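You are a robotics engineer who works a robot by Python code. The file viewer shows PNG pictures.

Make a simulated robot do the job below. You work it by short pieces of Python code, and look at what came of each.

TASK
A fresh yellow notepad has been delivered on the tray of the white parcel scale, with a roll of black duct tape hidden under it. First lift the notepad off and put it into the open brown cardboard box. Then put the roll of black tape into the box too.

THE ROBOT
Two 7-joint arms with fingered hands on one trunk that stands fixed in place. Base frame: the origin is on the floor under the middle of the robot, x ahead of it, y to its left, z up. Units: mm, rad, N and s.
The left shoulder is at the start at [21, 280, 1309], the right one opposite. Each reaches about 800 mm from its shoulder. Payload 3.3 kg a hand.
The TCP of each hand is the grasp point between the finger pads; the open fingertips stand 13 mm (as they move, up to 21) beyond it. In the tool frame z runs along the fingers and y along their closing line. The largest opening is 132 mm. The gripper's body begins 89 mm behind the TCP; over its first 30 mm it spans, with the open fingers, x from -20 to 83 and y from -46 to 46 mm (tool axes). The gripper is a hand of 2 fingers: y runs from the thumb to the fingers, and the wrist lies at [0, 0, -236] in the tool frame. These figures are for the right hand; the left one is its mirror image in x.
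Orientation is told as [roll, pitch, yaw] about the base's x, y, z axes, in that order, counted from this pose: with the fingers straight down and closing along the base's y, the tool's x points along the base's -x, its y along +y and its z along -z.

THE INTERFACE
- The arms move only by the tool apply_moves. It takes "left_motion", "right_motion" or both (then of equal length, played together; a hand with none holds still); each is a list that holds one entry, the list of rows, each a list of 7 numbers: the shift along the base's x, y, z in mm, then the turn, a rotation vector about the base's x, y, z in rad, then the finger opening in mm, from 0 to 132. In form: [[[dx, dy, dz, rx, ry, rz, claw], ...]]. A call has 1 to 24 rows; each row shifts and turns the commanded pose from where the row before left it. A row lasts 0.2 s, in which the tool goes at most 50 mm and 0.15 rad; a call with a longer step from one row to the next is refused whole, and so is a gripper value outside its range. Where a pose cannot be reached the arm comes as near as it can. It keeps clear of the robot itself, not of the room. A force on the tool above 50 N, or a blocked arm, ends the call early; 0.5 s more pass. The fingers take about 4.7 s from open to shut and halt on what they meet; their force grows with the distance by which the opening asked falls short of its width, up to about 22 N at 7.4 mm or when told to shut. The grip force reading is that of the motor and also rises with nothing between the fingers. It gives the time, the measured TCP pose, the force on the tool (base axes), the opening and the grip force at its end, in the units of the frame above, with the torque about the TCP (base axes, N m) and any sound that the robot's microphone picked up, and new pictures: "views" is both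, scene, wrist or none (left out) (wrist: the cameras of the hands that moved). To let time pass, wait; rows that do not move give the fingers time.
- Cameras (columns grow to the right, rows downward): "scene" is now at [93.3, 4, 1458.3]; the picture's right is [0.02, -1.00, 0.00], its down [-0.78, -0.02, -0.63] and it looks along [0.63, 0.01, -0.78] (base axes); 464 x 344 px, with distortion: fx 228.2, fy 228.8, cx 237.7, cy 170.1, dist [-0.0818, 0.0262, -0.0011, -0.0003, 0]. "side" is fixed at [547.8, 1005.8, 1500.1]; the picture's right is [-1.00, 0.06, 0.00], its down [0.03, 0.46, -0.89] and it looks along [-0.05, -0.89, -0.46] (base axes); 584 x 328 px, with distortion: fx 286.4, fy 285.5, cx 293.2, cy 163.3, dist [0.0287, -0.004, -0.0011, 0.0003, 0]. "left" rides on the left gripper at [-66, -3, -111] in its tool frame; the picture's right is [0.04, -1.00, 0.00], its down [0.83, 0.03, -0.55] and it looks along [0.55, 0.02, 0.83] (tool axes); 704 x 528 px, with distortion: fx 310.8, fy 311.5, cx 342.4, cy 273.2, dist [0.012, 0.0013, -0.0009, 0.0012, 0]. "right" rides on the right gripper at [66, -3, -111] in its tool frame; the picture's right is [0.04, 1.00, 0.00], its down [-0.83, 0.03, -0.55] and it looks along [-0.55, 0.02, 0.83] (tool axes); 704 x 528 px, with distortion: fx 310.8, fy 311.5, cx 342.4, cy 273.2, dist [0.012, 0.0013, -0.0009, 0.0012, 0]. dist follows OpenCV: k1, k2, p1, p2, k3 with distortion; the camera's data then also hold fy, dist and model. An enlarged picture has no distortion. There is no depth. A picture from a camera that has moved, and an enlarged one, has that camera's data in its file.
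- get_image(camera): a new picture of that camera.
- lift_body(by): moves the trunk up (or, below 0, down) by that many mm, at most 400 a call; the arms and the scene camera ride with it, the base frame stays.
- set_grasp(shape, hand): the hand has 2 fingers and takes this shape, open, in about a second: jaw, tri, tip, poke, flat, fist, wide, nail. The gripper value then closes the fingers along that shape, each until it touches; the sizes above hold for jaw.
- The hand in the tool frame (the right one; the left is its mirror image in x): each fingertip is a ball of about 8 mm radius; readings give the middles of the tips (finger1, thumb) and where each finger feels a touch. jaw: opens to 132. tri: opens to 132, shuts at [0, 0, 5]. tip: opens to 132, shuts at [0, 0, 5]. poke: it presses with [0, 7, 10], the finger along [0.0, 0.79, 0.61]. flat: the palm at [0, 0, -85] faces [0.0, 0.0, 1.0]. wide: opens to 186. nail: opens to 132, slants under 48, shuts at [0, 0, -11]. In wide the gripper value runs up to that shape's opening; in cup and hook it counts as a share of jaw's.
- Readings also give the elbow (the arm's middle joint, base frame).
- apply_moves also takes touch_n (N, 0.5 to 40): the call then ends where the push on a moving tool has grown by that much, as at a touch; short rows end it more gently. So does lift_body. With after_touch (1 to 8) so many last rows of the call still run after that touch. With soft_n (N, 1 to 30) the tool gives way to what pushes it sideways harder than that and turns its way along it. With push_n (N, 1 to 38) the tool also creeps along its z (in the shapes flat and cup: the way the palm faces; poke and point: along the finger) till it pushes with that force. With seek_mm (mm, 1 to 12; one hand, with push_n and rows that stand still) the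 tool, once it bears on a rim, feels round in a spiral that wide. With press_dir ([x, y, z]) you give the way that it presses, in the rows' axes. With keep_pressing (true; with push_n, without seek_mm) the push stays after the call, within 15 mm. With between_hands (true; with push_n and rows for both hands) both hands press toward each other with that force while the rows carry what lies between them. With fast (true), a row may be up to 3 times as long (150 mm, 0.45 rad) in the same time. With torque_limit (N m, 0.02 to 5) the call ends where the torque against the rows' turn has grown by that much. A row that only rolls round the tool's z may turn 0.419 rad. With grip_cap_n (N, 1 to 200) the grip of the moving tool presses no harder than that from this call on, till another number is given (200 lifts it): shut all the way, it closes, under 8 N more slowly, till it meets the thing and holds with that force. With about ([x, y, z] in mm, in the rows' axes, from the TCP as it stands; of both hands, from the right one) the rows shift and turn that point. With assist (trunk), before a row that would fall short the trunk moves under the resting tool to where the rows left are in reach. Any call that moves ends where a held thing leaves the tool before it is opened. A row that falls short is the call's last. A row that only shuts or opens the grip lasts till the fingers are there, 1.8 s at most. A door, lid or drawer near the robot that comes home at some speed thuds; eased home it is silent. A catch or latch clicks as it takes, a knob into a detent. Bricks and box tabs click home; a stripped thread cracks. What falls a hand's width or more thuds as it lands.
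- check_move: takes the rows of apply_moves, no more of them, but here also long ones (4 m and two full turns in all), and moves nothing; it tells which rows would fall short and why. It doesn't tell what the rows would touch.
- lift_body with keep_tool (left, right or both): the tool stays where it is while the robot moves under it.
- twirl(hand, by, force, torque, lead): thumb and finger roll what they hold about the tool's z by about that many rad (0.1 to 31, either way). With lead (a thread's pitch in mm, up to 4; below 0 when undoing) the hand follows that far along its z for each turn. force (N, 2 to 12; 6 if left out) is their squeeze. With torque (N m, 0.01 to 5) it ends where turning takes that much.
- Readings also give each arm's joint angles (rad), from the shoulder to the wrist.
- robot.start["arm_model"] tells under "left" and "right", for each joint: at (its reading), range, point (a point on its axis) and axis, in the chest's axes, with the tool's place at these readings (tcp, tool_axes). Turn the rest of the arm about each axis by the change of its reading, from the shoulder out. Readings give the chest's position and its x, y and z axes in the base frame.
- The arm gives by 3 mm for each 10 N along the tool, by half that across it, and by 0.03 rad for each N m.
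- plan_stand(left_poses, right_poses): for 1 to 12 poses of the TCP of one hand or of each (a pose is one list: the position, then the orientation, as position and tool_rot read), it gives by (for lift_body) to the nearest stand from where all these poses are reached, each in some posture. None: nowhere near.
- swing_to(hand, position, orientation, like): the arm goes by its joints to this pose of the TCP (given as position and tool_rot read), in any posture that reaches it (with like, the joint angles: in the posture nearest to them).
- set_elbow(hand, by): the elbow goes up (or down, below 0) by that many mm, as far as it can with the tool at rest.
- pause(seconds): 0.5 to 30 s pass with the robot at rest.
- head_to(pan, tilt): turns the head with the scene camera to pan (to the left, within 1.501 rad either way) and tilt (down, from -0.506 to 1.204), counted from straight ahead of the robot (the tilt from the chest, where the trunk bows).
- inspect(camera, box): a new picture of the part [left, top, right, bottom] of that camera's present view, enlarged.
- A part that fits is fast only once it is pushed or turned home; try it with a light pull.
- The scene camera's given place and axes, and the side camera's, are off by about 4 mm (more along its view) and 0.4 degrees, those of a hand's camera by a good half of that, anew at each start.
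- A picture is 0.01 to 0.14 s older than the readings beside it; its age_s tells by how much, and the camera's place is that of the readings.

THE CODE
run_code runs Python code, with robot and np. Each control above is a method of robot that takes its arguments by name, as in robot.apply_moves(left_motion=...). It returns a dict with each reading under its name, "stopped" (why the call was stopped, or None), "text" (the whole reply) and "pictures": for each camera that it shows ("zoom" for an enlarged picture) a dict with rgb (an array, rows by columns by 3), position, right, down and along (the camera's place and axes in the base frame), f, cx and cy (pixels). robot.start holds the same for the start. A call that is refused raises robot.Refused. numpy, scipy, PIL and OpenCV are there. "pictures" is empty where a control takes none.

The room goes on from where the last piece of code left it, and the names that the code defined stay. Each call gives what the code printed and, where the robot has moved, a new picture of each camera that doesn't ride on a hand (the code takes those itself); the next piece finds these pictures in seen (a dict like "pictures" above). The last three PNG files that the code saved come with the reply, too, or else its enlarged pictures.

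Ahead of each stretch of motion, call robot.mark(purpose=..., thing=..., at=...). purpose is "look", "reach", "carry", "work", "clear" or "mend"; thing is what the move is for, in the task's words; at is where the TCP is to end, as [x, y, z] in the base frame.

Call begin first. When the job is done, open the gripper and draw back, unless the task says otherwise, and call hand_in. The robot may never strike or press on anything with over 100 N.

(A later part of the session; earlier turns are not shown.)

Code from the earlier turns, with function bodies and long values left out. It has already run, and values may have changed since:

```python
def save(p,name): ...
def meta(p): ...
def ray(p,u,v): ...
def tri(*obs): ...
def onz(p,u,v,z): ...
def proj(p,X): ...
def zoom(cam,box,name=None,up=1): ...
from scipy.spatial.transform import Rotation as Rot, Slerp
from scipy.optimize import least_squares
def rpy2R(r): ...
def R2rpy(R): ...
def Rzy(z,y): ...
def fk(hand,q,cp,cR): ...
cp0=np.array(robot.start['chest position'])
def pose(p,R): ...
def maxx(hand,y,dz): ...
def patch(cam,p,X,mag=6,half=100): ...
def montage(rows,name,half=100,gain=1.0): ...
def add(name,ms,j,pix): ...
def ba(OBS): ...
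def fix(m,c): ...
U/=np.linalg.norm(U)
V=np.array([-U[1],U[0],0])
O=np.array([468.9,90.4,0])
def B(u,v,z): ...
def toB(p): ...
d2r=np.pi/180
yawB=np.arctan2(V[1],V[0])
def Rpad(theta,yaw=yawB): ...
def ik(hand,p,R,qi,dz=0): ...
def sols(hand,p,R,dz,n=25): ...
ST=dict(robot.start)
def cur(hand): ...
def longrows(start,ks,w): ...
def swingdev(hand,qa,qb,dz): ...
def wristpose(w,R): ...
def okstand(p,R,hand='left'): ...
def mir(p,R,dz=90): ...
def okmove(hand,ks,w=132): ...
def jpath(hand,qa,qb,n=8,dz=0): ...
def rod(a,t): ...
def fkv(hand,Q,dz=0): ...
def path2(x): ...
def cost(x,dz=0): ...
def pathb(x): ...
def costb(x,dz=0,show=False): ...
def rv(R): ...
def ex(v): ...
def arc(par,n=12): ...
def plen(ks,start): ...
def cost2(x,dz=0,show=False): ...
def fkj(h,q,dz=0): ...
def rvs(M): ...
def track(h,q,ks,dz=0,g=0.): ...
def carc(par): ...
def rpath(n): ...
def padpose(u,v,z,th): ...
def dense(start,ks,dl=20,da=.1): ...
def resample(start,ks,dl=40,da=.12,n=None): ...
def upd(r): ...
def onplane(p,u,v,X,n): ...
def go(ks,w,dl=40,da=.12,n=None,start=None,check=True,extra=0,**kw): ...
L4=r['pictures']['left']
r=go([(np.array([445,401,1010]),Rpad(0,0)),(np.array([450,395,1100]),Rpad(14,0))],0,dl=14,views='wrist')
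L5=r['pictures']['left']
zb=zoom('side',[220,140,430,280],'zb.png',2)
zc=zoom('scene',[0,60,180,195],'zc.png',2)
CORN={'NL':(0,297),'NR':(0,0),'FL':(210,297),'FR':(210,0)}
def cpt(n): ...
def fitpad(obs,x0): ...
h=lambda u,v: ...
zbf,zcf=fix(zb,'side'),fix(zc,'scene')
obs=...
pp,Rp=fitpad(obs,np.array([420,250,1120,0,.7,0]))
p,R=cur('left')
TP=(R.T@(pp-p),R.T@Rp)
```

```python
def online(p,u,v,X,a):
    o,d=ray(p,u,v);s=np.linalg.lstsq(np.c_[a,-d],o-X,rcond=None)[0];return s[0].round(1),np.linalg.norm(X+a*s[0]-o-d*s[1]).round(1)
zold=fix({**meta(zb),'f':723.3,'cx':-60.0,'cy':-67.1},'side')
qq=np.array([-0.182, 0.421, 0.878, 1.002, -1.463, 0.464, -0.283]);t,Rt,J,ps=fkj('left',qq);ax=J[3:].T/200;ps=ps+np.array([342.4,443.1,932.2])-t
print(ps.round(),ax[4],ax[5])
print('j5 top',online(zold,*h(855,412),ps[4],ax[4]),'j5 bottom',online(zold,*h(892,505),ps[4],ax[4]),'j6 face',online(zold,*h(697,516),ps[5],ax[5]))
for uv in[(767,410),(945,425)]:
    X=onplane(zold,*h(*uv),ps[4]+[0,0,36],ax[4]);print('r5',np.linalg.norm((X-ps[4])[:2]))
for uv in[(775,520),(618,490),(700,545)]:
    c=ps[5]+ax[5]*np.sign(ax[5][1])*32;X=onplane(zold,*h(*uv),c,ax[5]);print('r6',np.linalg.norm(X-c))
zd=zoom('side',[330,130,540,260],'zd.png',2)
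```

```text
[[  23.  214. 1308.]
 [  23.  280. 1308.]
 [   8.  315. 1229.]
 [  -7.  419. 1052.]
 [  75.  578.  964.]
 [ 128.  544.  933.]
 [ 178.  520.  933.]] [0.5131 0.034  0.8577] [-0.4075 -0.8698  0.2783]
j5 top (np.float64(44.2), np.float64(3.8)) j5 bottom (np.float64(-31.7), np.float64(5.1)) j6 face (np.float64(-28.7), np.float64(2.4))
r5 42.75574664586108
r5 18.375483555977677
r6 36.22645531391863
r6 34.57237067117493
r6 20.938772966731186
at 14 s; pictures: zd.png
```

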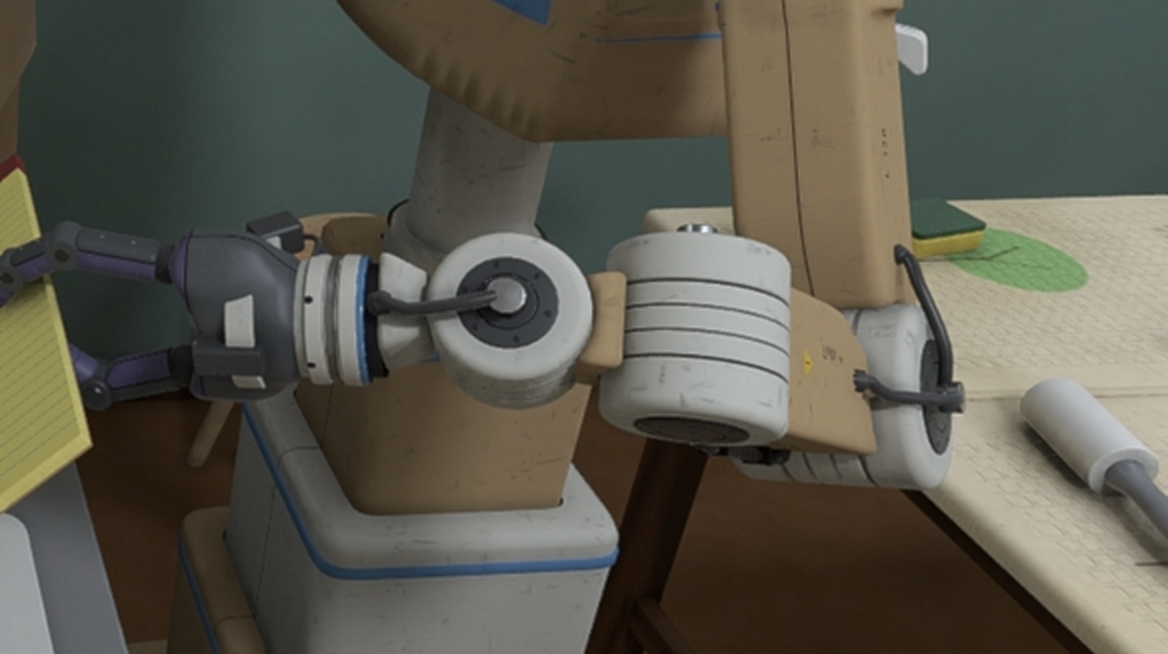

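```python
def cyl(c,a,r,hl,n=20,m=5):
    a=a/np.linalg.norm(a);b=np.cross(a,[.3,.5,.8]);b/=np.linalg.norm(b);d=np.cross(a,b);th=np.linspace(0,2*np.pi,n,endpoint=False)
    return np.vstack([c+a*s+r*(np.outer(np.cos(th),b)+np.outer(np.sin(th),d)) for s in np.linspace(-hl,hl,m)])
def boxd(X):
    d=np.atleast_2d(X)-O;u,v,z=d@U,d@V,d[:,2]
    inn=np.minimum(np.minimum(u-4,363-u),np.minimum(v-4,273-v));out=np.hypot(np.clip(np.maximum(-8-u,u-375),0,None),np.clip(np.maximum(-8-v,v-285),0,None))
    return np.hypot(np.maximum(np.clip(inn,0,None),out),np.clip(z-1103,0,None))
def grid(a,b,n=4): return np.array(np.meshgrid(*[np.linspace(x,y,n) for x,y in zip(a,b)])).reshape(3,-1).T
def clear(q,dz,p,R,w):
    t,Rt,J,ps=fkj('left',q,dz);ax=J[3:].T/200;ps=ps+p-t
    hw=w/2+8;f=np.array([[0,hw,5],[0,hw+max(0,12-w*.13),-20],[0,42+w*.17,-52],[0,30,-88]]);f=np.vstack([np.linspace(a,b,5) for a,b in zip(f,f[1:])]);f=np.vstack([f,f*[1,-1,1]])
    return dict(j5=boxd(cyl(ps[4],ax[4],33,40)).min().round(),j6=boxd(cyl(ps[5],ax[5],33,38)).min().round(),fore=(boxd(np.linspace(ps[3],ps[4],20)).min()-38).round(),fl=boxd(cyl(p-170*R[:,2],R[:,2],31,35,m=8)).min().round(),palm=boxd(p+grid((-25,-46,-138),(25,46,-85))@R.T).min().round(),cam=boxd(p+grid((-85,-22,-135),(-50,18,-92))@R.T).min().round(),fing=(boxd(p+f@R.T).min()-11).round())
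def fmt(d): return ' '.join(f'{k}={v:.0f}' for k,v in d.items())
def handfor(u,v,z,al,yaw=None):
    Rp=Rot.from_euler('ZY',[yawB if yaw is None else yaw,al*d2r]).as_matrix();pp=B(u,v,z)-Rp@[210,148.5,0]
    R=Rp@TP[1].T;return pp-R@TP[0],R
def padpts(p,R): return p+(TP[0]+grid((0,0,0),(210,297,8),8)@TP[1].T)@R.T
def swing(w,th,ps_): # hand with wrist at w (box coords), pitch th, lean ps_ along the box
    return wristpose(B(*w),Rot.from_euler('ZY',[yawB,th*d2r]).as_matrix()@Rzy((np.cos(ps_*d2r),-np.sin(ps_*d2r),0),(0,0,1)))
qn=np.array(ST['left_joint angles'])
carry=[(np.array([475,360,1220]),handfor(0,0,0,48,-.08)[1]),(np.array([500,250,1290]),handfor(0,0,0,52,-.18)[1]),(np.array([515,80,1300]),handfor(0,0,0,54,-.3)[1]),handfor(172,235,1145,57)]
for off in (0,70,130):
    chain=carry+[handfor(172,250,1000+off/2,66),handfor(172,255,870+off,68),swing((55,35,1175+off),66,25),swing((50,40,1160+off),68,20)]
    print(off,okmove('left',chain,0)[1][:200])
    q=qn;st=cur('left')
    for i,k in enumerate(chain):
        dk=dense(st,[k]);Qq,es=track('left',q,dk);q=Qq[-1];st=k;ps=fkj('left',q)[3];o=np.array([0,0,off if i>4 else 0])
        if off==0 or i>4: print('  ',k[0].round(),es.max().round(1),q.round(2),toB(k[0]-236*k[1][:,2]-o),fmt(clear(q,0,k[0]-o,k[1],8 if i<7 else 132)),'pad',min(boxd(padpts(a-o,b)).min() for a,b in dk).round())
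```

```text
0 left hand would fall short: row 7, 8 (row 7: the arm would meet the robot's body; short by 16.0 mm and 0.087 rad; the last pose is in reach with the trunk moved by -200.0 mm; with assist the robot loo
   [ 475  360 1220] 0.0 [ 0.32  0.8   0.53  2.09 -1.34 -0.16  1.53] [-287.1 -314.2 1280.8] j5=474 j6=409 fore=476 fl=351 palm=304 cam=286 fing=266 pad 127.0
   [ 500  250 1290] 0.0 [ 0.95  0.79 -0.03  2.09 -1.46 -0.28  1.94] [-216.  -243.3 1365.1] j5=440 j6=366 fore=428 fl=308 palm=255 cam=264 fing=219 pad 52.0
   [ 515   80 1300] 0.0 [ 1.24  0.41 -0.44  1.95 -1.45 -0.56  2.07] [ -87.6 -158.9 1382.2] j5=346 j6=279 fore=321 fl=232 palm=187 cam=226 fing=165 pad 47.0
   [ 540. -118. 1295.] 0.0 [ 1.4  -0.08 -0.74  1.37 -1.06 -0.77  1.77] [  77.7  -57.1 1387.7] j5=262 j6=239 fore=230 fl=217 palm=186 cam=224 fing=177 pad 43.0
   [ 577. -132. 1163.] 0.0 [ 1.27 -0.12 -0.9   1.07 -0.8  -0.6   1.53] [  77.7   -0.5 1285.4] j5=150 j6=132 fore=158 fl=118 palm=100 cam=131 fing=96 pad 16.0
   [ 587. -136. 1036.] 0.0 [ 1.11 -0.17 -1.06  0.81 -0.5  -0.39  1.31] [  77.7   14.6 1164. ] j5=35 j6=12 fore=48 fl=25 palm=48 cam=52 fing=61 pad 11.0
   [529. -97. 980.] 10.6 [ 1.51 -0.2  -1.97  0.73 -0.61  0.31  2.29] [  55.   35. 1175.] j5=85 j6=23 fore=86 fl=27 palm=21 cam=36 fing=47 pad 2.0
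   [539. -75. 954.] 14.3 [ 1.48 -0.2  -1.98  0.7  -0.66  0.26  2.25] [  50.   40. 1160.] j5=71 j6=7 fore=71 fl=24 palm=25 cam=40 fing=30 pad 0.0
70 left hand would fall short: row 7 (row 7: the arm would meet the robot's body; short by 9.0 mm and 0.052 rad; the last pose is in reach with the trunk moved by -100.0 mm; with assist the robot looks f
   [ 587. -136. 1106.] 0.0 [ 1.21 -0.15 -0.97  0.92 -0.68 -0.51  1.42] [  77.7   14.6 1164. ] j5=31 j6=13 fore=44 fl=25 palm=48 cam=52 fing=61 pad 11.0
   [ 529.  -97. 1050.] 7.5 [ 1.63 -0.2  -1.82  0.73 -0.82  0.34  2.24] [  55.   35. 1175.] j5=88 j6=27 fore=89 fl=27 palm=21 cam=36 fing=47 pad 2.0
   [ 539.  -75. 1024.] 8.2 [ 1.66 -0.2  -2.01  0.78 -0.72  0.37  2.38] [  50.   40. 1160.] j5=65 j6=12 fore=71 fl=24 palm=25 cam=40 fing=30 pad 0.0
130 left hand would fall short: row 7 (row 7: the arm would meet the robot's body; short by 14.0 mm and 0.07 rad; no clear posture reaches the last pose from here; it does with the tool turned by [0.07, -
   [ 587. -136. 1166.] 0.0 [ 1.33 -0.17 -0.88  0.92 -0.82 -0.55  1.5 ] [  77.7   14.6 1164. ] j5=31 j6=14 fore=43 fl=25 palm=48 cam=52 fing=61 pad 11.0
   [ 529.  -97. 1110.] 6.3 [ 1.8  -0.2  -1.89  0.78 -0.81  0.47  2.37] [  55.   35. 1175.] j5=78 j6=27 fore=85 fl=27 palm=21 cam=36 fing=47 pad 2.0
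   [ 539.  -75. 1084.] 6.7 [ 1.82 -0.2  -2.06  0.83 -0.71  0.49  2.49] [  50.   40. 1160.] j5=57 j6=14 fore=66 fl=24 palm=25 cam=40 fing=30 pad 0.0
at 14 s; pictures: scene, side
```

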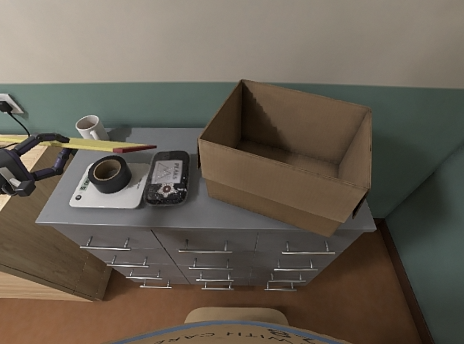

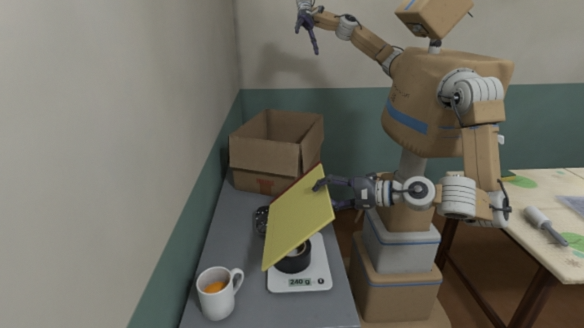

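```python
from scipy.interpolate import CubicSpline
from scipy.spatial.transform import RotationSpline
def spline(start,ks,n=60):
    ks=[start]+ks;P=np.array([k[0] for k in ks]);s=np.r_[0,np.cumsum(np.linalg.norm(np.diff(P,axis=0),axis=1))]
    cs=CubicSpline(s,P,bc_type='natural');rs=RotationSpline(s,Rot.from_matrix([k[1] for k in ks]))
    return [(cs(x),rs(x).as_matrix()) for x in np.linspace(0,s[-1],n+1)[1:]]
sp=spline(cur('left'),carry);print(min(boxd(padpts(a,b)).min() for a,b in sp))
robot.mark(purpose='carry',thing='yellow notepad',at=[587,-136,1036])
r=go(sp,0,dl=28,views='wrist');L6=r['pictures']['left'];save(L6,'l.png')
zb=zoom('side',[195,15,435,150],'zb.png',2);zc=zoom('scene',[170,0,464,220],'zc.png',2)
```

```text
42.92778126858594
stopped None t 19.8
  position [540.6, -119.0, 1297.5]
  tool_rot [1.156, -0.247, -2.258]
  contact_force [0.3, -1.4, -4.2]
  torque [0.06, 0.21, 0.02]
  width 10.3
  gripper_force 21.8
  joint angles [1.527, 0.005, -0.944, 1.424, -1.012, -0.651, 1.976]
  elbow [314.0, 257.9, 1312.1]
  left_fingertips: [[0.0, 7.5, 3.4], [-0.3, -10.7, 2.6]]
  left_touch: [[-0.3, 3.5, 1.8], [1.8, -5.7, 5.0]]
  left joints allow a turn about the tool's z of: [6.109, -1.571]
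  trunk travel left (down, up): [-590.0, 171.0]
  chest position: [7.3, -1.5, 1306.4]
at 20 s; pictures: scene, side, l.png, zb.png, zc.png
```

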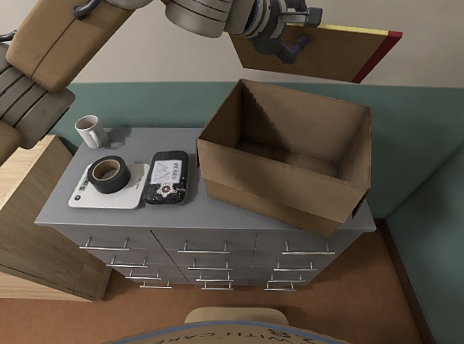

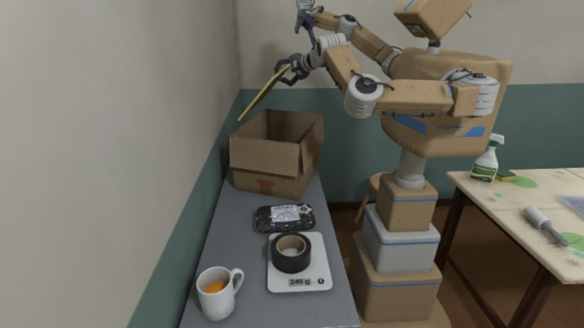

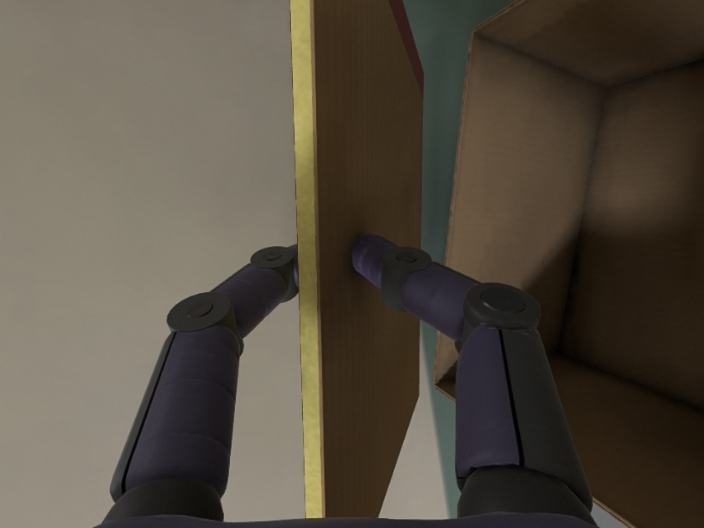

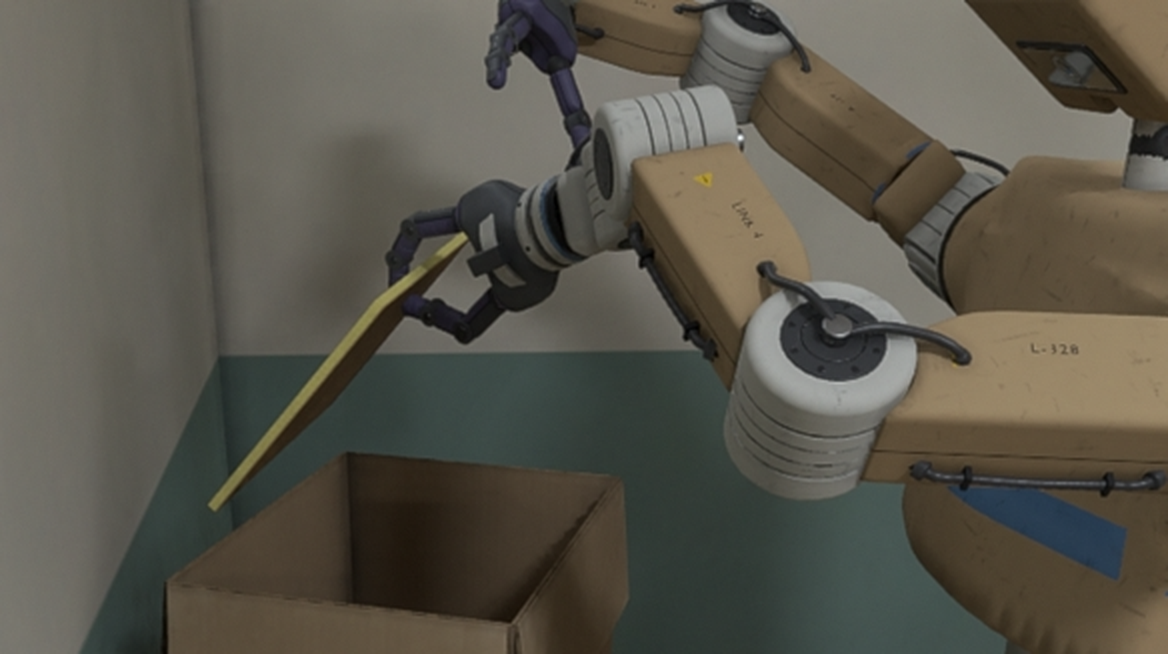

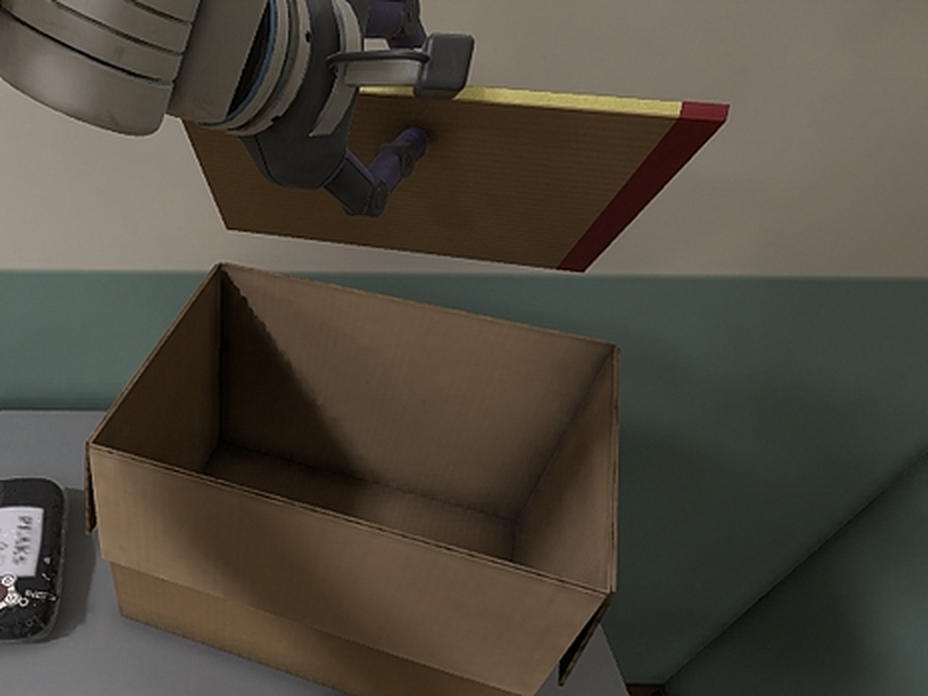

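```python
zbf,zcf=fix(zb,'side'),fix(zc,'scene')
obs=[(zbf,'tFL',h(208,505)),(zbf,'bFL',h(216,512)),(zbf,'tNL',h(373,299)),(zbf,'bNL',h(382,307)),
(zcf,'tNR',h(730,104)),(zcf,'bNR',h(725,121)),(zcf,'bFR',h(583,272)),(zcf,'bFL',h(227,229)),(L6,'bFR',(423,72)),(L6,'bFL',(419,395))]
def refit(obs):
    global TP
    p,R=cur('left');pp,Rp=fitpad(obs,np.r_[p+R@TP[0],rv(R@TP[1])])
    print('yaw,pitch,roll',Rot.from_matrix(Rp).as_euler('ZYX',degrees=True),'tcp in pad',Rp.T@(p-pp))
    for n in CORN:print(n,toB(pp+Rp@cpt('b'+n)))
    TP=(R.T@(pp-p),R.T@Rp)
refit(obs)
print('rim by hand cam',toB(onz(L6,472,32,1102.5)),toB(onz(L6,435,385,1102.5)),'floor',toB(onz(L6,607,87,867)),toB(onz(L6,557,353,867)))
print('rim by scene',[toB(onz(zcf,*h(*uv),1102.5)) for uv in[(221,264),(616,346),(612,591),(90,444)]])
print('floor',toB(tri((L6,607,87),(zcf,*h(519,520)))[0]),toB(tri((L6,557,353),(zcf,*h(218,441)))[0]))
```

```text
res [-0.6 -0.2 -0.6 -0.1  0.8 -0.2  0.8 -0.1 -0.5  0.1  0.3 -0.4 -0.2  0.2
 -0.7 -0.3  0.2  0.1  0.2 -0.7]
yaw,pitch,roll [-16.7913  48.7935  -1.9353] tcp in pad [ 32.195  151.4561   4.8489]
NL [  28.   102.6 1315.3]
NR [ 323.7  129.  1321.9]
FL [  19.2  240.6 1157.3]
FR [ 314.9  267.1 1163.9]
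rim by hand cam [ 365.5  276.7 1102.5] [  -1.4  275.5 1102.5] floor [361.9 273.6 867. ] [  0.3 274.3 867. ]
rim by scene [array([   2.4,  274.6, 1102.5]), array([ 366.8,  274. , 1102.5]), array([ 368.1,    1.6, 1102.5]), array([   0.8,    0.6, 1102.5])]
floor [364.4 274.4 867.3] [  0.8 274.9 865.3]
at 20 s; pictures: none, as the robot has not moved
```

```python
ks=[handfor(178,228,1125,62),handfor(178,222,1030,68)]
print([(k[0].round(),toB(k[0]-236*k[1][:,2])) for k in ks])
r=go(spline(cur('left'),ks),0,dl=18,da=.05,views='wrist');L7=r['pictures']['left'];save(L7,'l.png')
zb=zoom('side',[195,45,435,180],'zb.png',2);zc=zoom('scene',[170,0,464,220],'zc.png',2)
```

```text
[(array([ 547., -126., 1284.]), array([  67.9,  -12.4, 1419.3])), (array([ 558., -129., 1197.]), array([  67.9,   13.6, 1347.8]))]
stopped None t 24.2
  position [556.4, -127.0, 1196.9]
  tool_rot [0.82, -0.356, -2.259]
  contact_force [-0.5, 0.9, -3.7]
  torque [0.08, 0.11, -0.01]
  width 10.6
  gripper_force 22.5
  joint angles [1.766, -0.065, -1.518, 1.009, -0.827, 0.035, 2.189]
  elbow [305.1, 233.4, 1365.6]
  left_fingertips: [[-0.2, 6.3, 1.7], [-0.1, -12.3, 4.3]]
  left_touch: [[-1.5, 1.8, 1.3], [1.3, -6.9, 4.4]]
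  left joints allow a turn about the tool's z of: [5.934, -1.571]
  trunk travel left (down, up): [-590.0, 171.0]
  chest position: [7.5, -1.8, 1306.7]
at 24 s; pictures: scene, side, l.png, zb.png, zc.png
```

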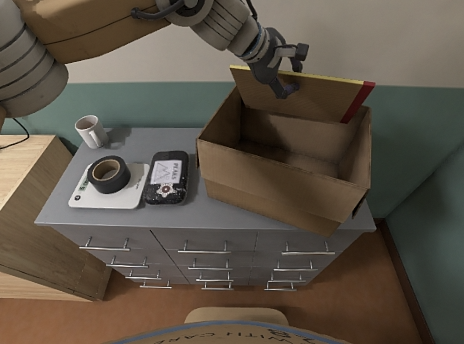

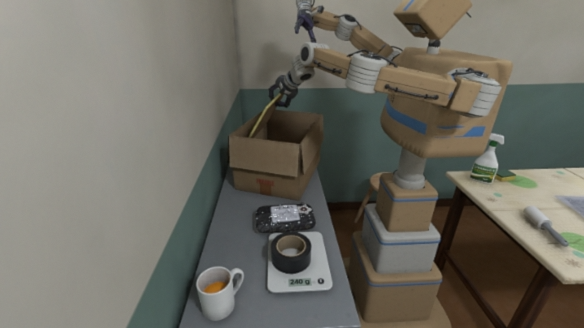

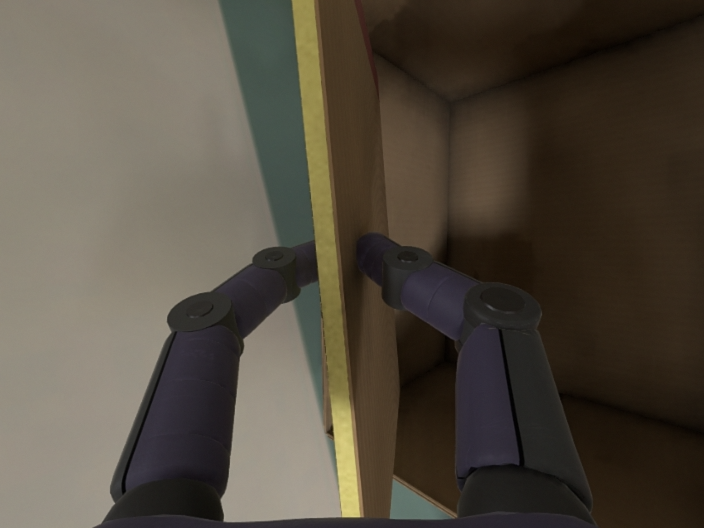

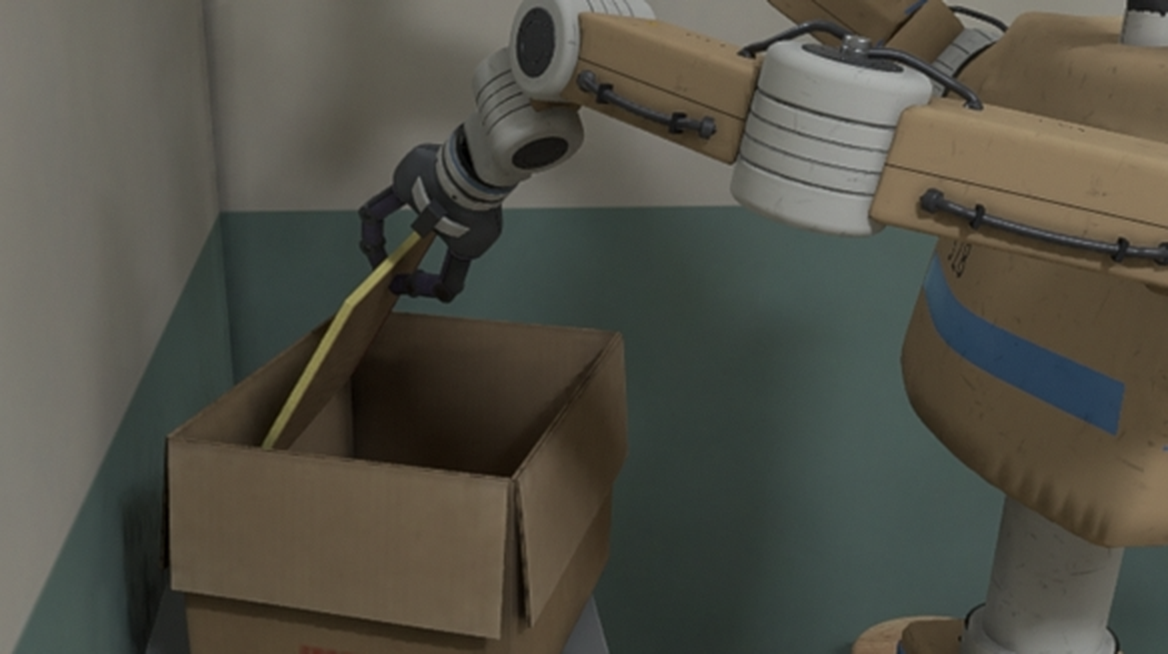

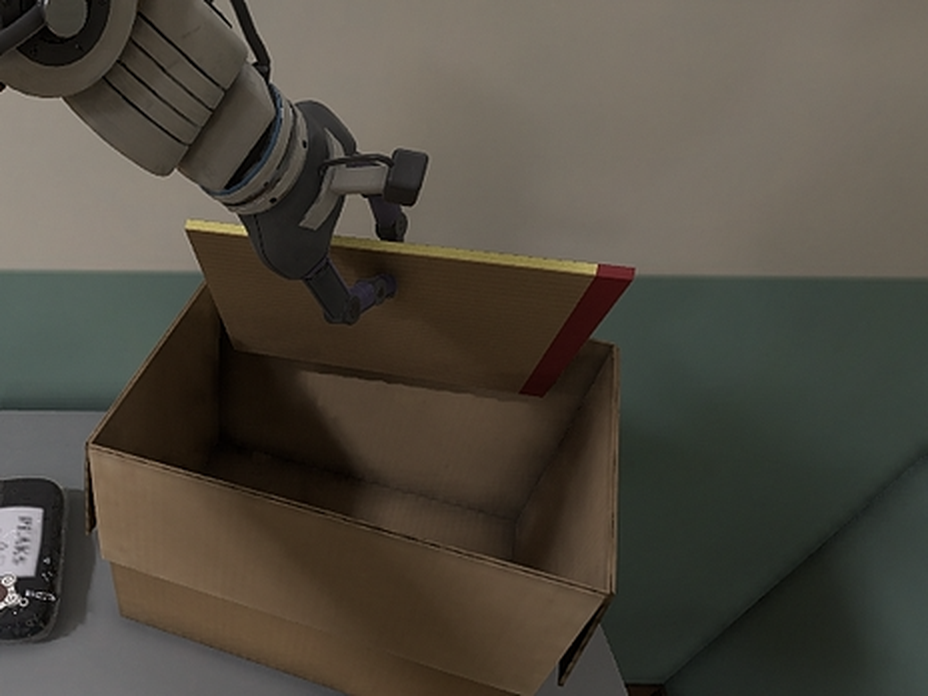

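```python
zbf,zcf=fix(zb,'side'),fix(zc,'scene')
refit([(zbf,'tNL',h(344,300)),(zbf,'bNL',h(354,305)),(zcf,'tNL',h(187,219)),(zcf,'bNL',h(185,230)),
(zcf,'tNR',h(635,268)),(zcf,'bNR',h(633,280)),(zcf,'bFR',h(542,396)),(zcf,'bFL',h(233,348)),(L7,'bFR',(378,80)),(L7,'bFL',(400,390))])
for off in (60,90,120):
    for w in [(55,30,1175),(50,35,1175),(50,40,1175)]:
        chain=[handfor(172,255,869+off,62),swing(np.add(w,[0,0,off]),66,27),swing(np.add(w,[-3,3,off-15]),68,22)]
        print(off,w,okmove('left',chain,0)[1][:120])
k=handfor(172,255,869,62);print(k[0],toB(k[0]),toB(k[0]-236*k[1][:,2]))
```

```text
res [ 1.1 -0.5  0.8 -0.1 -0.2 -0.8 -0.7 -1.4 -0.2  0.5 -0.4  0.4 -1.6  0.7
 -0.8  0.5 -1.2 -0.3  0.5 -1.6]
yaw,pitch,roll [-20.9807  58.064   -4.7035] tcp in pad [ 30.4717 151.1405   6.4383]
NL [  28.   127.6 1213. ]
NR [ 324.2  145.4 1225.9]
FL [  29.1  238.6 1034.8]
FR [ 325.3  256.5 1047.7]
60 (55, 30, 1175) every row is in reach
60 (50, 35, 1175) every row is in reach
60 (50, 40, 1175) every row is in reach
90 (55, 30, 1175) every row is in reach
90 (50, 35, 1175) every row is in reach
90 (50, 40, 1175) every row is in reach
120 (55, 30, 1175) every row is in reach
120 (50, 35, 1175) every row is in reach
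120 (50, 40, 1175) every row is in reach
[ 575.0525 -129.8991 1030.5366] [ 169.4  176.4 1030.5] [  58.3   49.1 1195.3]
at 24 s; pictures: scene, side
```

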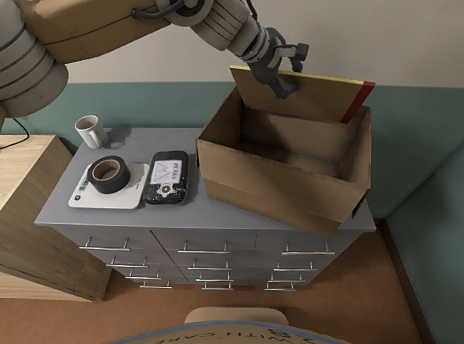

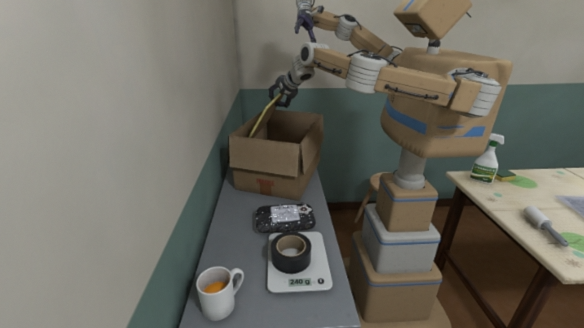

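```python
r=upd(robot.lift_body(by=-80))
print(r['chest axes'],r['right_position'])
DZ=ST['chest position'][2]-cp0[2]
k1=handfor(176,252,870,57)
chain=[k1,swing((55,35,1180),60,27),swing((52,40,1172),68,27),swing((48,43,1158),72,22)]
q=np.array(ST['left_joint angles']);st=cur('left')
for i,k in enumerate(chain):
    dk=dense(st,[k]);Qq,es=track('left',q,dk,DZ);q=Qq[-1];st=k
    print(toB(k[0]),es.max().round(1),q.round(2),toB(k[0]-236*k[1][:,2]),fmt(clear(q,DZ,k[0],k[1],8 if i<2 else 132)),'thumb',toB(k[0]+k[1]@[0,-12 if i<2 else -75,5]))
print(okmove('left',chain,0))
```

```text
stopped None t 25.7
  position [557.1, -128.2, 1118.7]
  tool_rot [0.823, -0.354, -2.258]
  contact_force [0.1, -0.1, -4.0]
  torque [0.06, 0.06, 0.0]
  width 10.8
  gripper_force 21.9
  joint angles [1.555, -0.141, -0.96, 0.887, -1.105, -0.34, 1.785]
  elbow [307.3, 216.9, 1235.7]
  left_fingertips: [[-0.2, 6.3, 1.7], [-0.1, -12.3, 4.3]]
  left_touch: [[-1.4, 1.8, 2.9], [0.6, -6.8, 4.4]]
  trunk travel left (down, up): [-510.0, 251.0]
  chest position: [8.0, -1.9, 1229.4]
[[0.9998, 0.0001, -0.0219], [0.0, 1.0, 0.0018], [0.0219, -0.0018, 0.9998]] [415.9, -259.4, 1327.0]
[ 173.4  159.6 1024.1] 0.0 [ 1.37 -0.14 -1.09  0.83 -0.91 -0.28  1.57] [  62.3   18.5 1177.1] j5=65 j6=26 fore=74 fl=30 palm=31 cam=34 fing=71 thumb [ 175.1  154.  1012.5]
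[162.1 140.1 997.9] 4.1 [ 1.58 -0.2  -1.56  0.66 -0.91  0.18  2.01] [  55.   35. 1180.] j5=99 j6=32 fore=94 fl=35 palm=29 cam=43 fing=60 thumb [164.4 132.  988. ]
[159.1 118.8 977. ] 4.8 [ 1.72 -0.2  -2.04  0.8  -0.61  0.5   2.48] [  52.   40. 1172.] j5=71 j6=25 fore=79 fl=29 palm=22 cam=37 fing=27 thumb [161.4  50.9 944.8]
[136.4 110.6 949.9] 9.5 [ 1.7  -0.2  -2.08  0.8  -0.67  0.49  2.47] [  48.   43. 1158.] j5=59 j6=11 fore=66 fl=23 palm=20 cam=37 fing=19 thumb [138.3  40.7 922.3]
(True, 'every row is in reach')
at 26 s; pictures: scene, side
```

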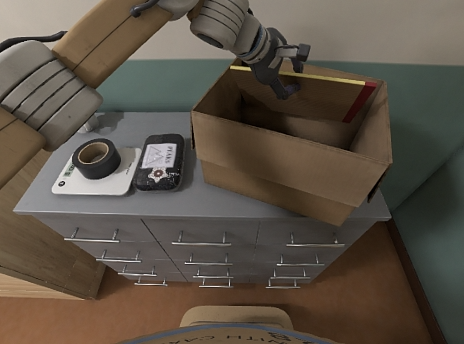

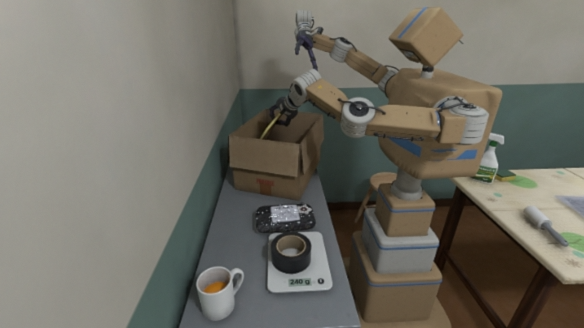

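```python
r=go([handfor(176,253,882,57)],0,dl=16)
r=upd(robot.apply_moves(left_motion=[[[0,0,-3,0,0,0,0]]*6],touch_n=2.5,views='wrist'));L8=r['pictures']['left'];save(L8,'l.png')
zc=zoom('scene',[170,20,464,240],'zc.png',2)
```

```text
stopped None t 27.4
  position [560.0, -128.5, 1035.0]
  tool_rot [0.815, -0.312, -2.313]
  contact_force [0.6, -0.3, -3.8]
  torque [0.06, 0.09, 0.02]
  width 10.8
  gripper_force 22.4
  joint angles [1.395, -0.119, -1.051, 0.899, -0.96, -0.325, 1.614]
  elbow [305.6, 221.8, 1188.3]
  left_fingertips: [[0.2, 6.5, 2.4], [-0.1, -12.3, 4.3]]
  left_touch: [[-0.6, 1.6, 1.4], [0.8, -7.0, 4.1]]
  left joints allow a turn about the tool's z of: [5.76, -1.92]
  trunk travel left (down, up): [-510.0, 251.0]
  chest position: [9.1, -2.5, 1228.6]
stopped None t 29.0
  position [558.5, -128.1, 1016.1]
  tool_rot [0.817, -0.312, -2.313]
  contact_force [-0.7, 0.5, -2.0]
  torque [0.08, 0.03, 0.02]
  width 11.4
  gripper_force 22.0
  joint angles [1.354, -0.117, -1.068, 0.897, -0.918, -0.326, 1.585]
  elbow [305.9, 223.5, 1175.3]
  left_fingertips: [[0.2, 6.5, 2.4], [0.2, -11.5, 2.6]]
  left_touch: [[-1.0, 2.2, 2.4], [1.2, -6.2, 3.0]]
  left joints allow a turn about the tool's z of: [5.76, -1.92]
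  trunk travel left (down, up): [-510.0, 251.0]
  chest position: [8.8, -2.5, 1228.7]
at 29 s; pictures: scene, side, l.png, zc.png
```

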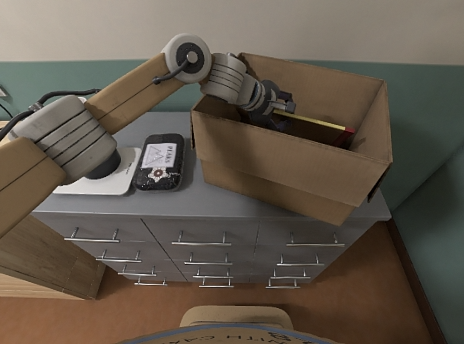

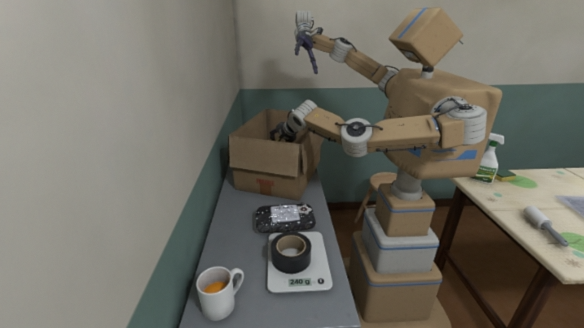

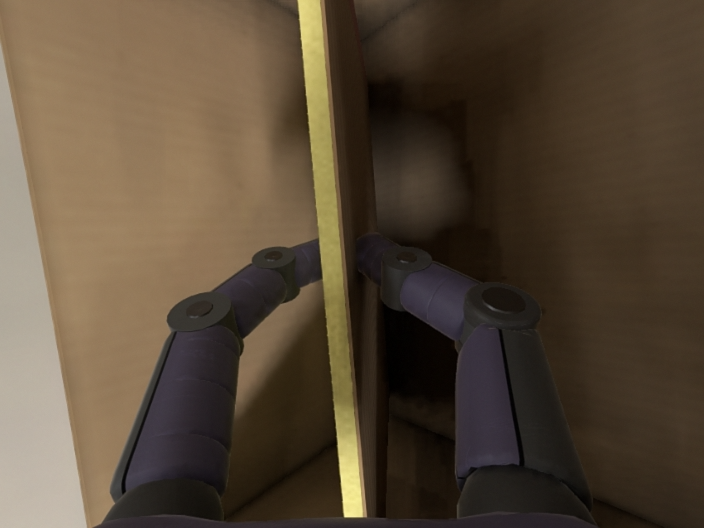

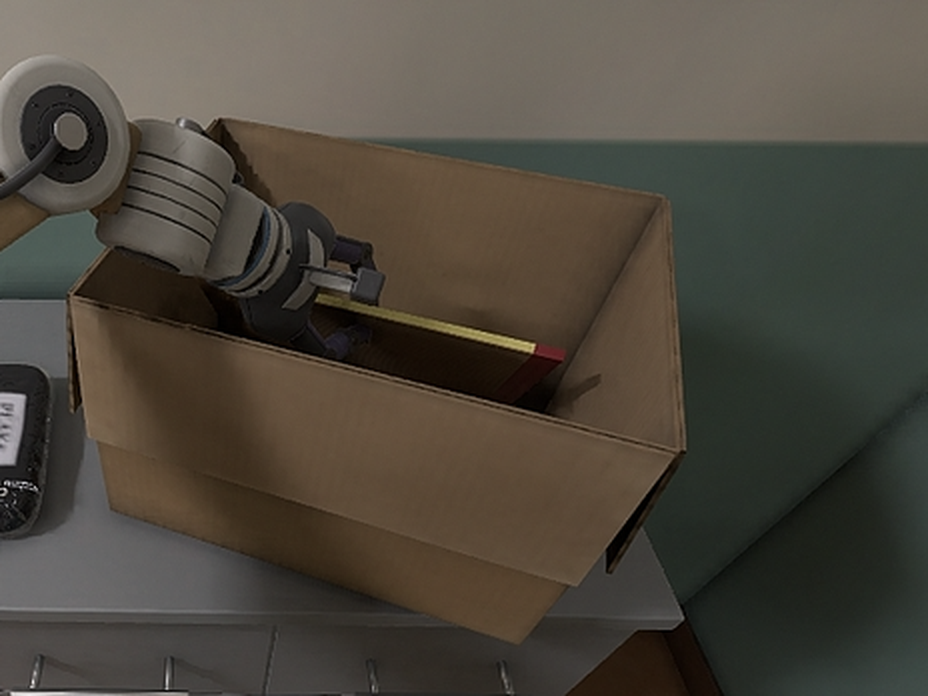

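```python
p,R=cur('left');w0=toB(p-236*R[:,2]);print(w0,toB(p))
kE=swing((49,40,1161),66,20);kM=swing((56,30,1173),57,25)
sl=RotationSpline([0,.5,1],Rot.from_matrix([R,kM[1],kE[1]]));cw=CubicSpline([0,.5,1],[p-236*R[:,2],kM[0]-236*kM[1][:,2],kE[0]-236*kE[1][:,2]])
ss=np.linspace(0,1,25)[1:];lay=[wristpose(cw(s),sl(s).as_matrix()) for s in ss];ws=list(np.linspace(8,132,24))
Qq,es=track('left',np.array(ST['left_joint angles']),lay,DZ)
for k,w,q in list(zip(lay,ws,Qq))[1::2]:
    t=toB(k[0]+k[1]@[0,-w/2-8.5,5]);print(round(w),t,'r',np.hypot(261-t[1],t[2]-867).round(),'ang',np.degrees(np.arctan2(t[2]-867,261-t[1])).round(),fmt(clear(q,DZ,k[0],k[1],w)))
rows=[r_[:6]+[float(w)] for r_,w in zip(longrows((p,R),lay,0),ws)]
print(robot.check_move(left_motion=[rows])['text'])
```

```text
[  62.8   19.5 1169.8] [ 173.5  160.3 1016.1]
13 [172.2 150.  999.6] r 173.0 ang 50.0 j5=60 j6=22 fore=69 fl=27 palm=32 cam=34 fing=70
24 [169.3 143.4 993.1] r 172.0 ang 47.0 j5=62 j6=23 fore=72 fl=28 palm=31 cam=35 fing=69
35 [166.6 136.3 986.7] r 173.0 ang 44.0 j5=64 j6=24 fore=74 fl=29 palm=31 cam=37 fing=67
46 [163.9 129.  980.2] r 174.0 ang 41.0 j5=66 j6=25 fore=76 fl=29 palm=31 cam=38 fing=66
57 [161.  121.4 973.6] r 176.0 ang 37.0 j5=73 j6=25 fore=80 fl=29 palm=30 cam=39 fing=64
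67 [157.9 113.6 966.9] r 178.0 ang 34.0 j5=81 j6=25 fore=84 fl=29 palm=30 cam=40 fing=61
78 [154.2 105.7 959.9] r 181.0 ang 31.0 j5=89 j6=25 fore=86 fl=29 palm=30 cam=40 fing=57
89 [150.   97.8 952.8] r 184.0 ang 28.0 j5=86 j6=23 fore=85 fl=29 palm=29 cam=40 fing=53
100 [145.5  89.7 945.6] r 188.0 ang 25.0 j5=77 j6=21 fore=80 fl=28 palm=29 cam=41 fing=49
110 [140.7  81.4 938.3] r 193.0 ang 22.0 j5=72 j6=19 fore=77 fl=27 palm=29 cam=41 fing=45
121 [136.   72.8 931. ] r 199.0 ang 19.0 j5=68 j6=16 fore=74 fl=26 palm=28 cam=42 fing=41
132 [131.4  64.1 923.8] r 205.0 ang 16.0 j5=65 j6=14 fore=71 fl=25 palm=28 cam=43 fing=36
every row is in reach
left fingertips at the last pose, as now bent (base frame): [[552.0, -80.0, 959.0], [536.0, -74.0, 950.0]]
at 29 s; pictures: scene, side
```

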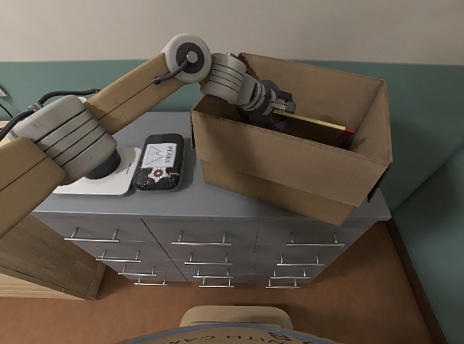

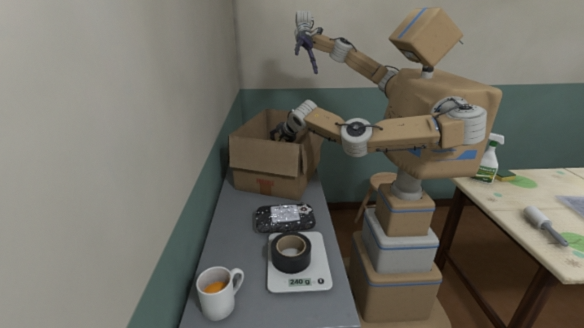

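```python
robot.mark(purpose='carry',thing='yellow notepad',at=[float(v) for v in lay[-1][0]])
ws=list(np.linspace(12,132,24));rows=[r_[:6]+[float(w)] for r_,w in zip(longrows((p,R),lay,0),ws)]
r=upd(robot.apply_moves(left_motion=[rows],touch_n=6,views='wrist'));L9=r['pictures']['left'];save(L9,'l.png')
zc=zoom('scene',[170,20,464,240],'zc.png',2)
p,R=cur('left');print(toB(p-236*R[:,2]),toB(p),toB(p+R@ST['left_fingertips'][1]))
```

```text
stopped None t 35.1
  position [549.4, -76.6, 957.6]
  tool_rot [0.441, -0.317, -2.076]
  contact_force [0.3, -0.2, -0.1]
  torque [0.0, 0.01, -0.01]
  width 131.9
  gripper_force 0.0
  joint angles [1.621, -0.26, -1.758, 0.569, -0.942, 0.283, 2.101]
  elbow [297.1, 177.0, 1234.1]
  left_fingertips: [[-0.2, 74.5, 4.7], [0.2, -71.9, 6.4]]
  left joints allow a turn about the tool's z of: [5.934, -0.524]
  trunk travel left (down, up): [-510.0, 251.0]
  chest position: [8.7, -2.7, 1229.1]
[  47.7   44.  1160.4] [128.4 133.8 957.6] [130.2  70.5 922.9]
at 35 s; pictures: scene, side, l.png, zc.png
```

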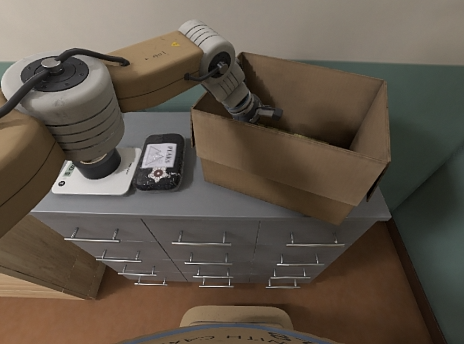

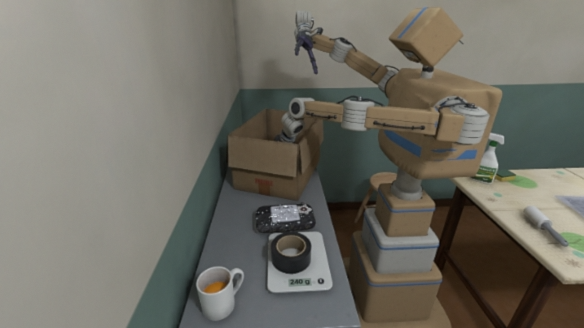

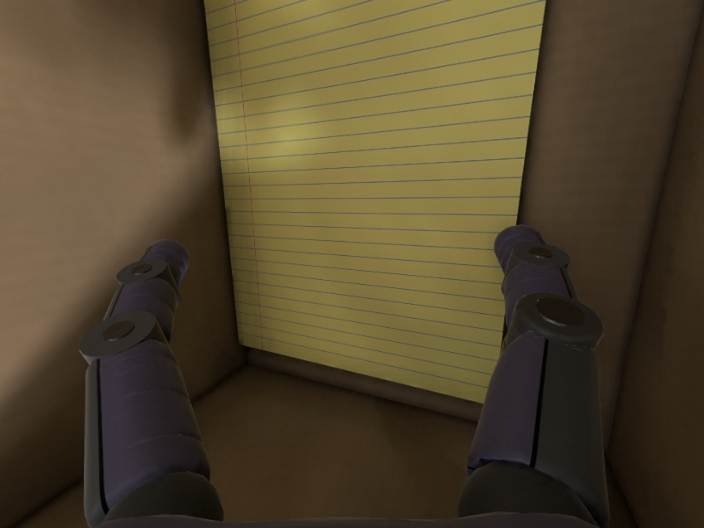

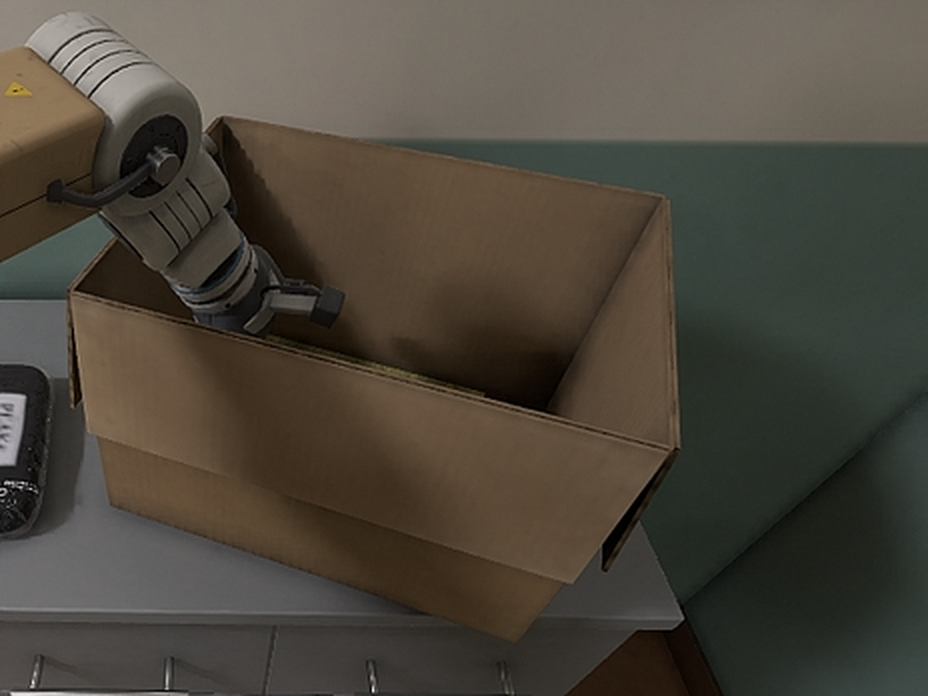

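```python
print('pad',[toB(onz(L9,*uv,875)) for uv in [(240,344),(206,5),(545,5),(516,222),(482,402)]])
zt=zoom('side',[240,222,345,292],'zt.png',2)
for uv in [(561,159),(499,235),(560,321),(643,235),(561,185),(511,240),(561,298),(613,240)]:print(uv,onz(L5,*uv,927))
def circ(P):
    P=np.array(P)[:,:2];s=np.linalg.lstsq(np.c_[2*P,np.ones(len(P))],(P**2).sum(1),rcond=None)[0];r=np.sqrt(s[2]+s[0]**2+s[1]**2);return s[:2].round(1),r.round(1),(np.linalg.norm(P-s[:2],axis=1)-r).round(1)
print(circ([onz(L5,*uv,927) for uv in [(571,159),(499,235),(560,321),(643,235)]]),circ([onz(L5,*uv,927) for uv in [(561,185),(511,240),(561,298),(613,240)]]))
```

```text
pad [array([ 25.8, 278.8, 875. ]), array([287.4, 270.3, 875. ]), array([236.1,  62.3, 875. ]), array([136.5,  65. , 875. ]), array([ 20.7,  74.6, 875. ])]
(561, 159) [512.9 342.7 927. ]
(499, 235) [570.5 396.1 927. ]
(560, 321) [504.8 457.  927. ]
(643, 235) [458.9 394.1 927. ]
(561, 185) [511.4 360.3 927. ]
(511, 240) [555.7 400.1 927. ]
(561, 298) [505.2 440.  927. ]
(613, 240) [474.  397.4 927. ]
(array([514.5, 400.7]), np.float64(56.6), array([ 0.6, -0.4,  0.5, -0.6])) (array([514.8, 400.6]), np.float64(40.7), array([-0.2,  0.2, -0.2,  0.2]))
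at 35 s; pictures: zt.png
```

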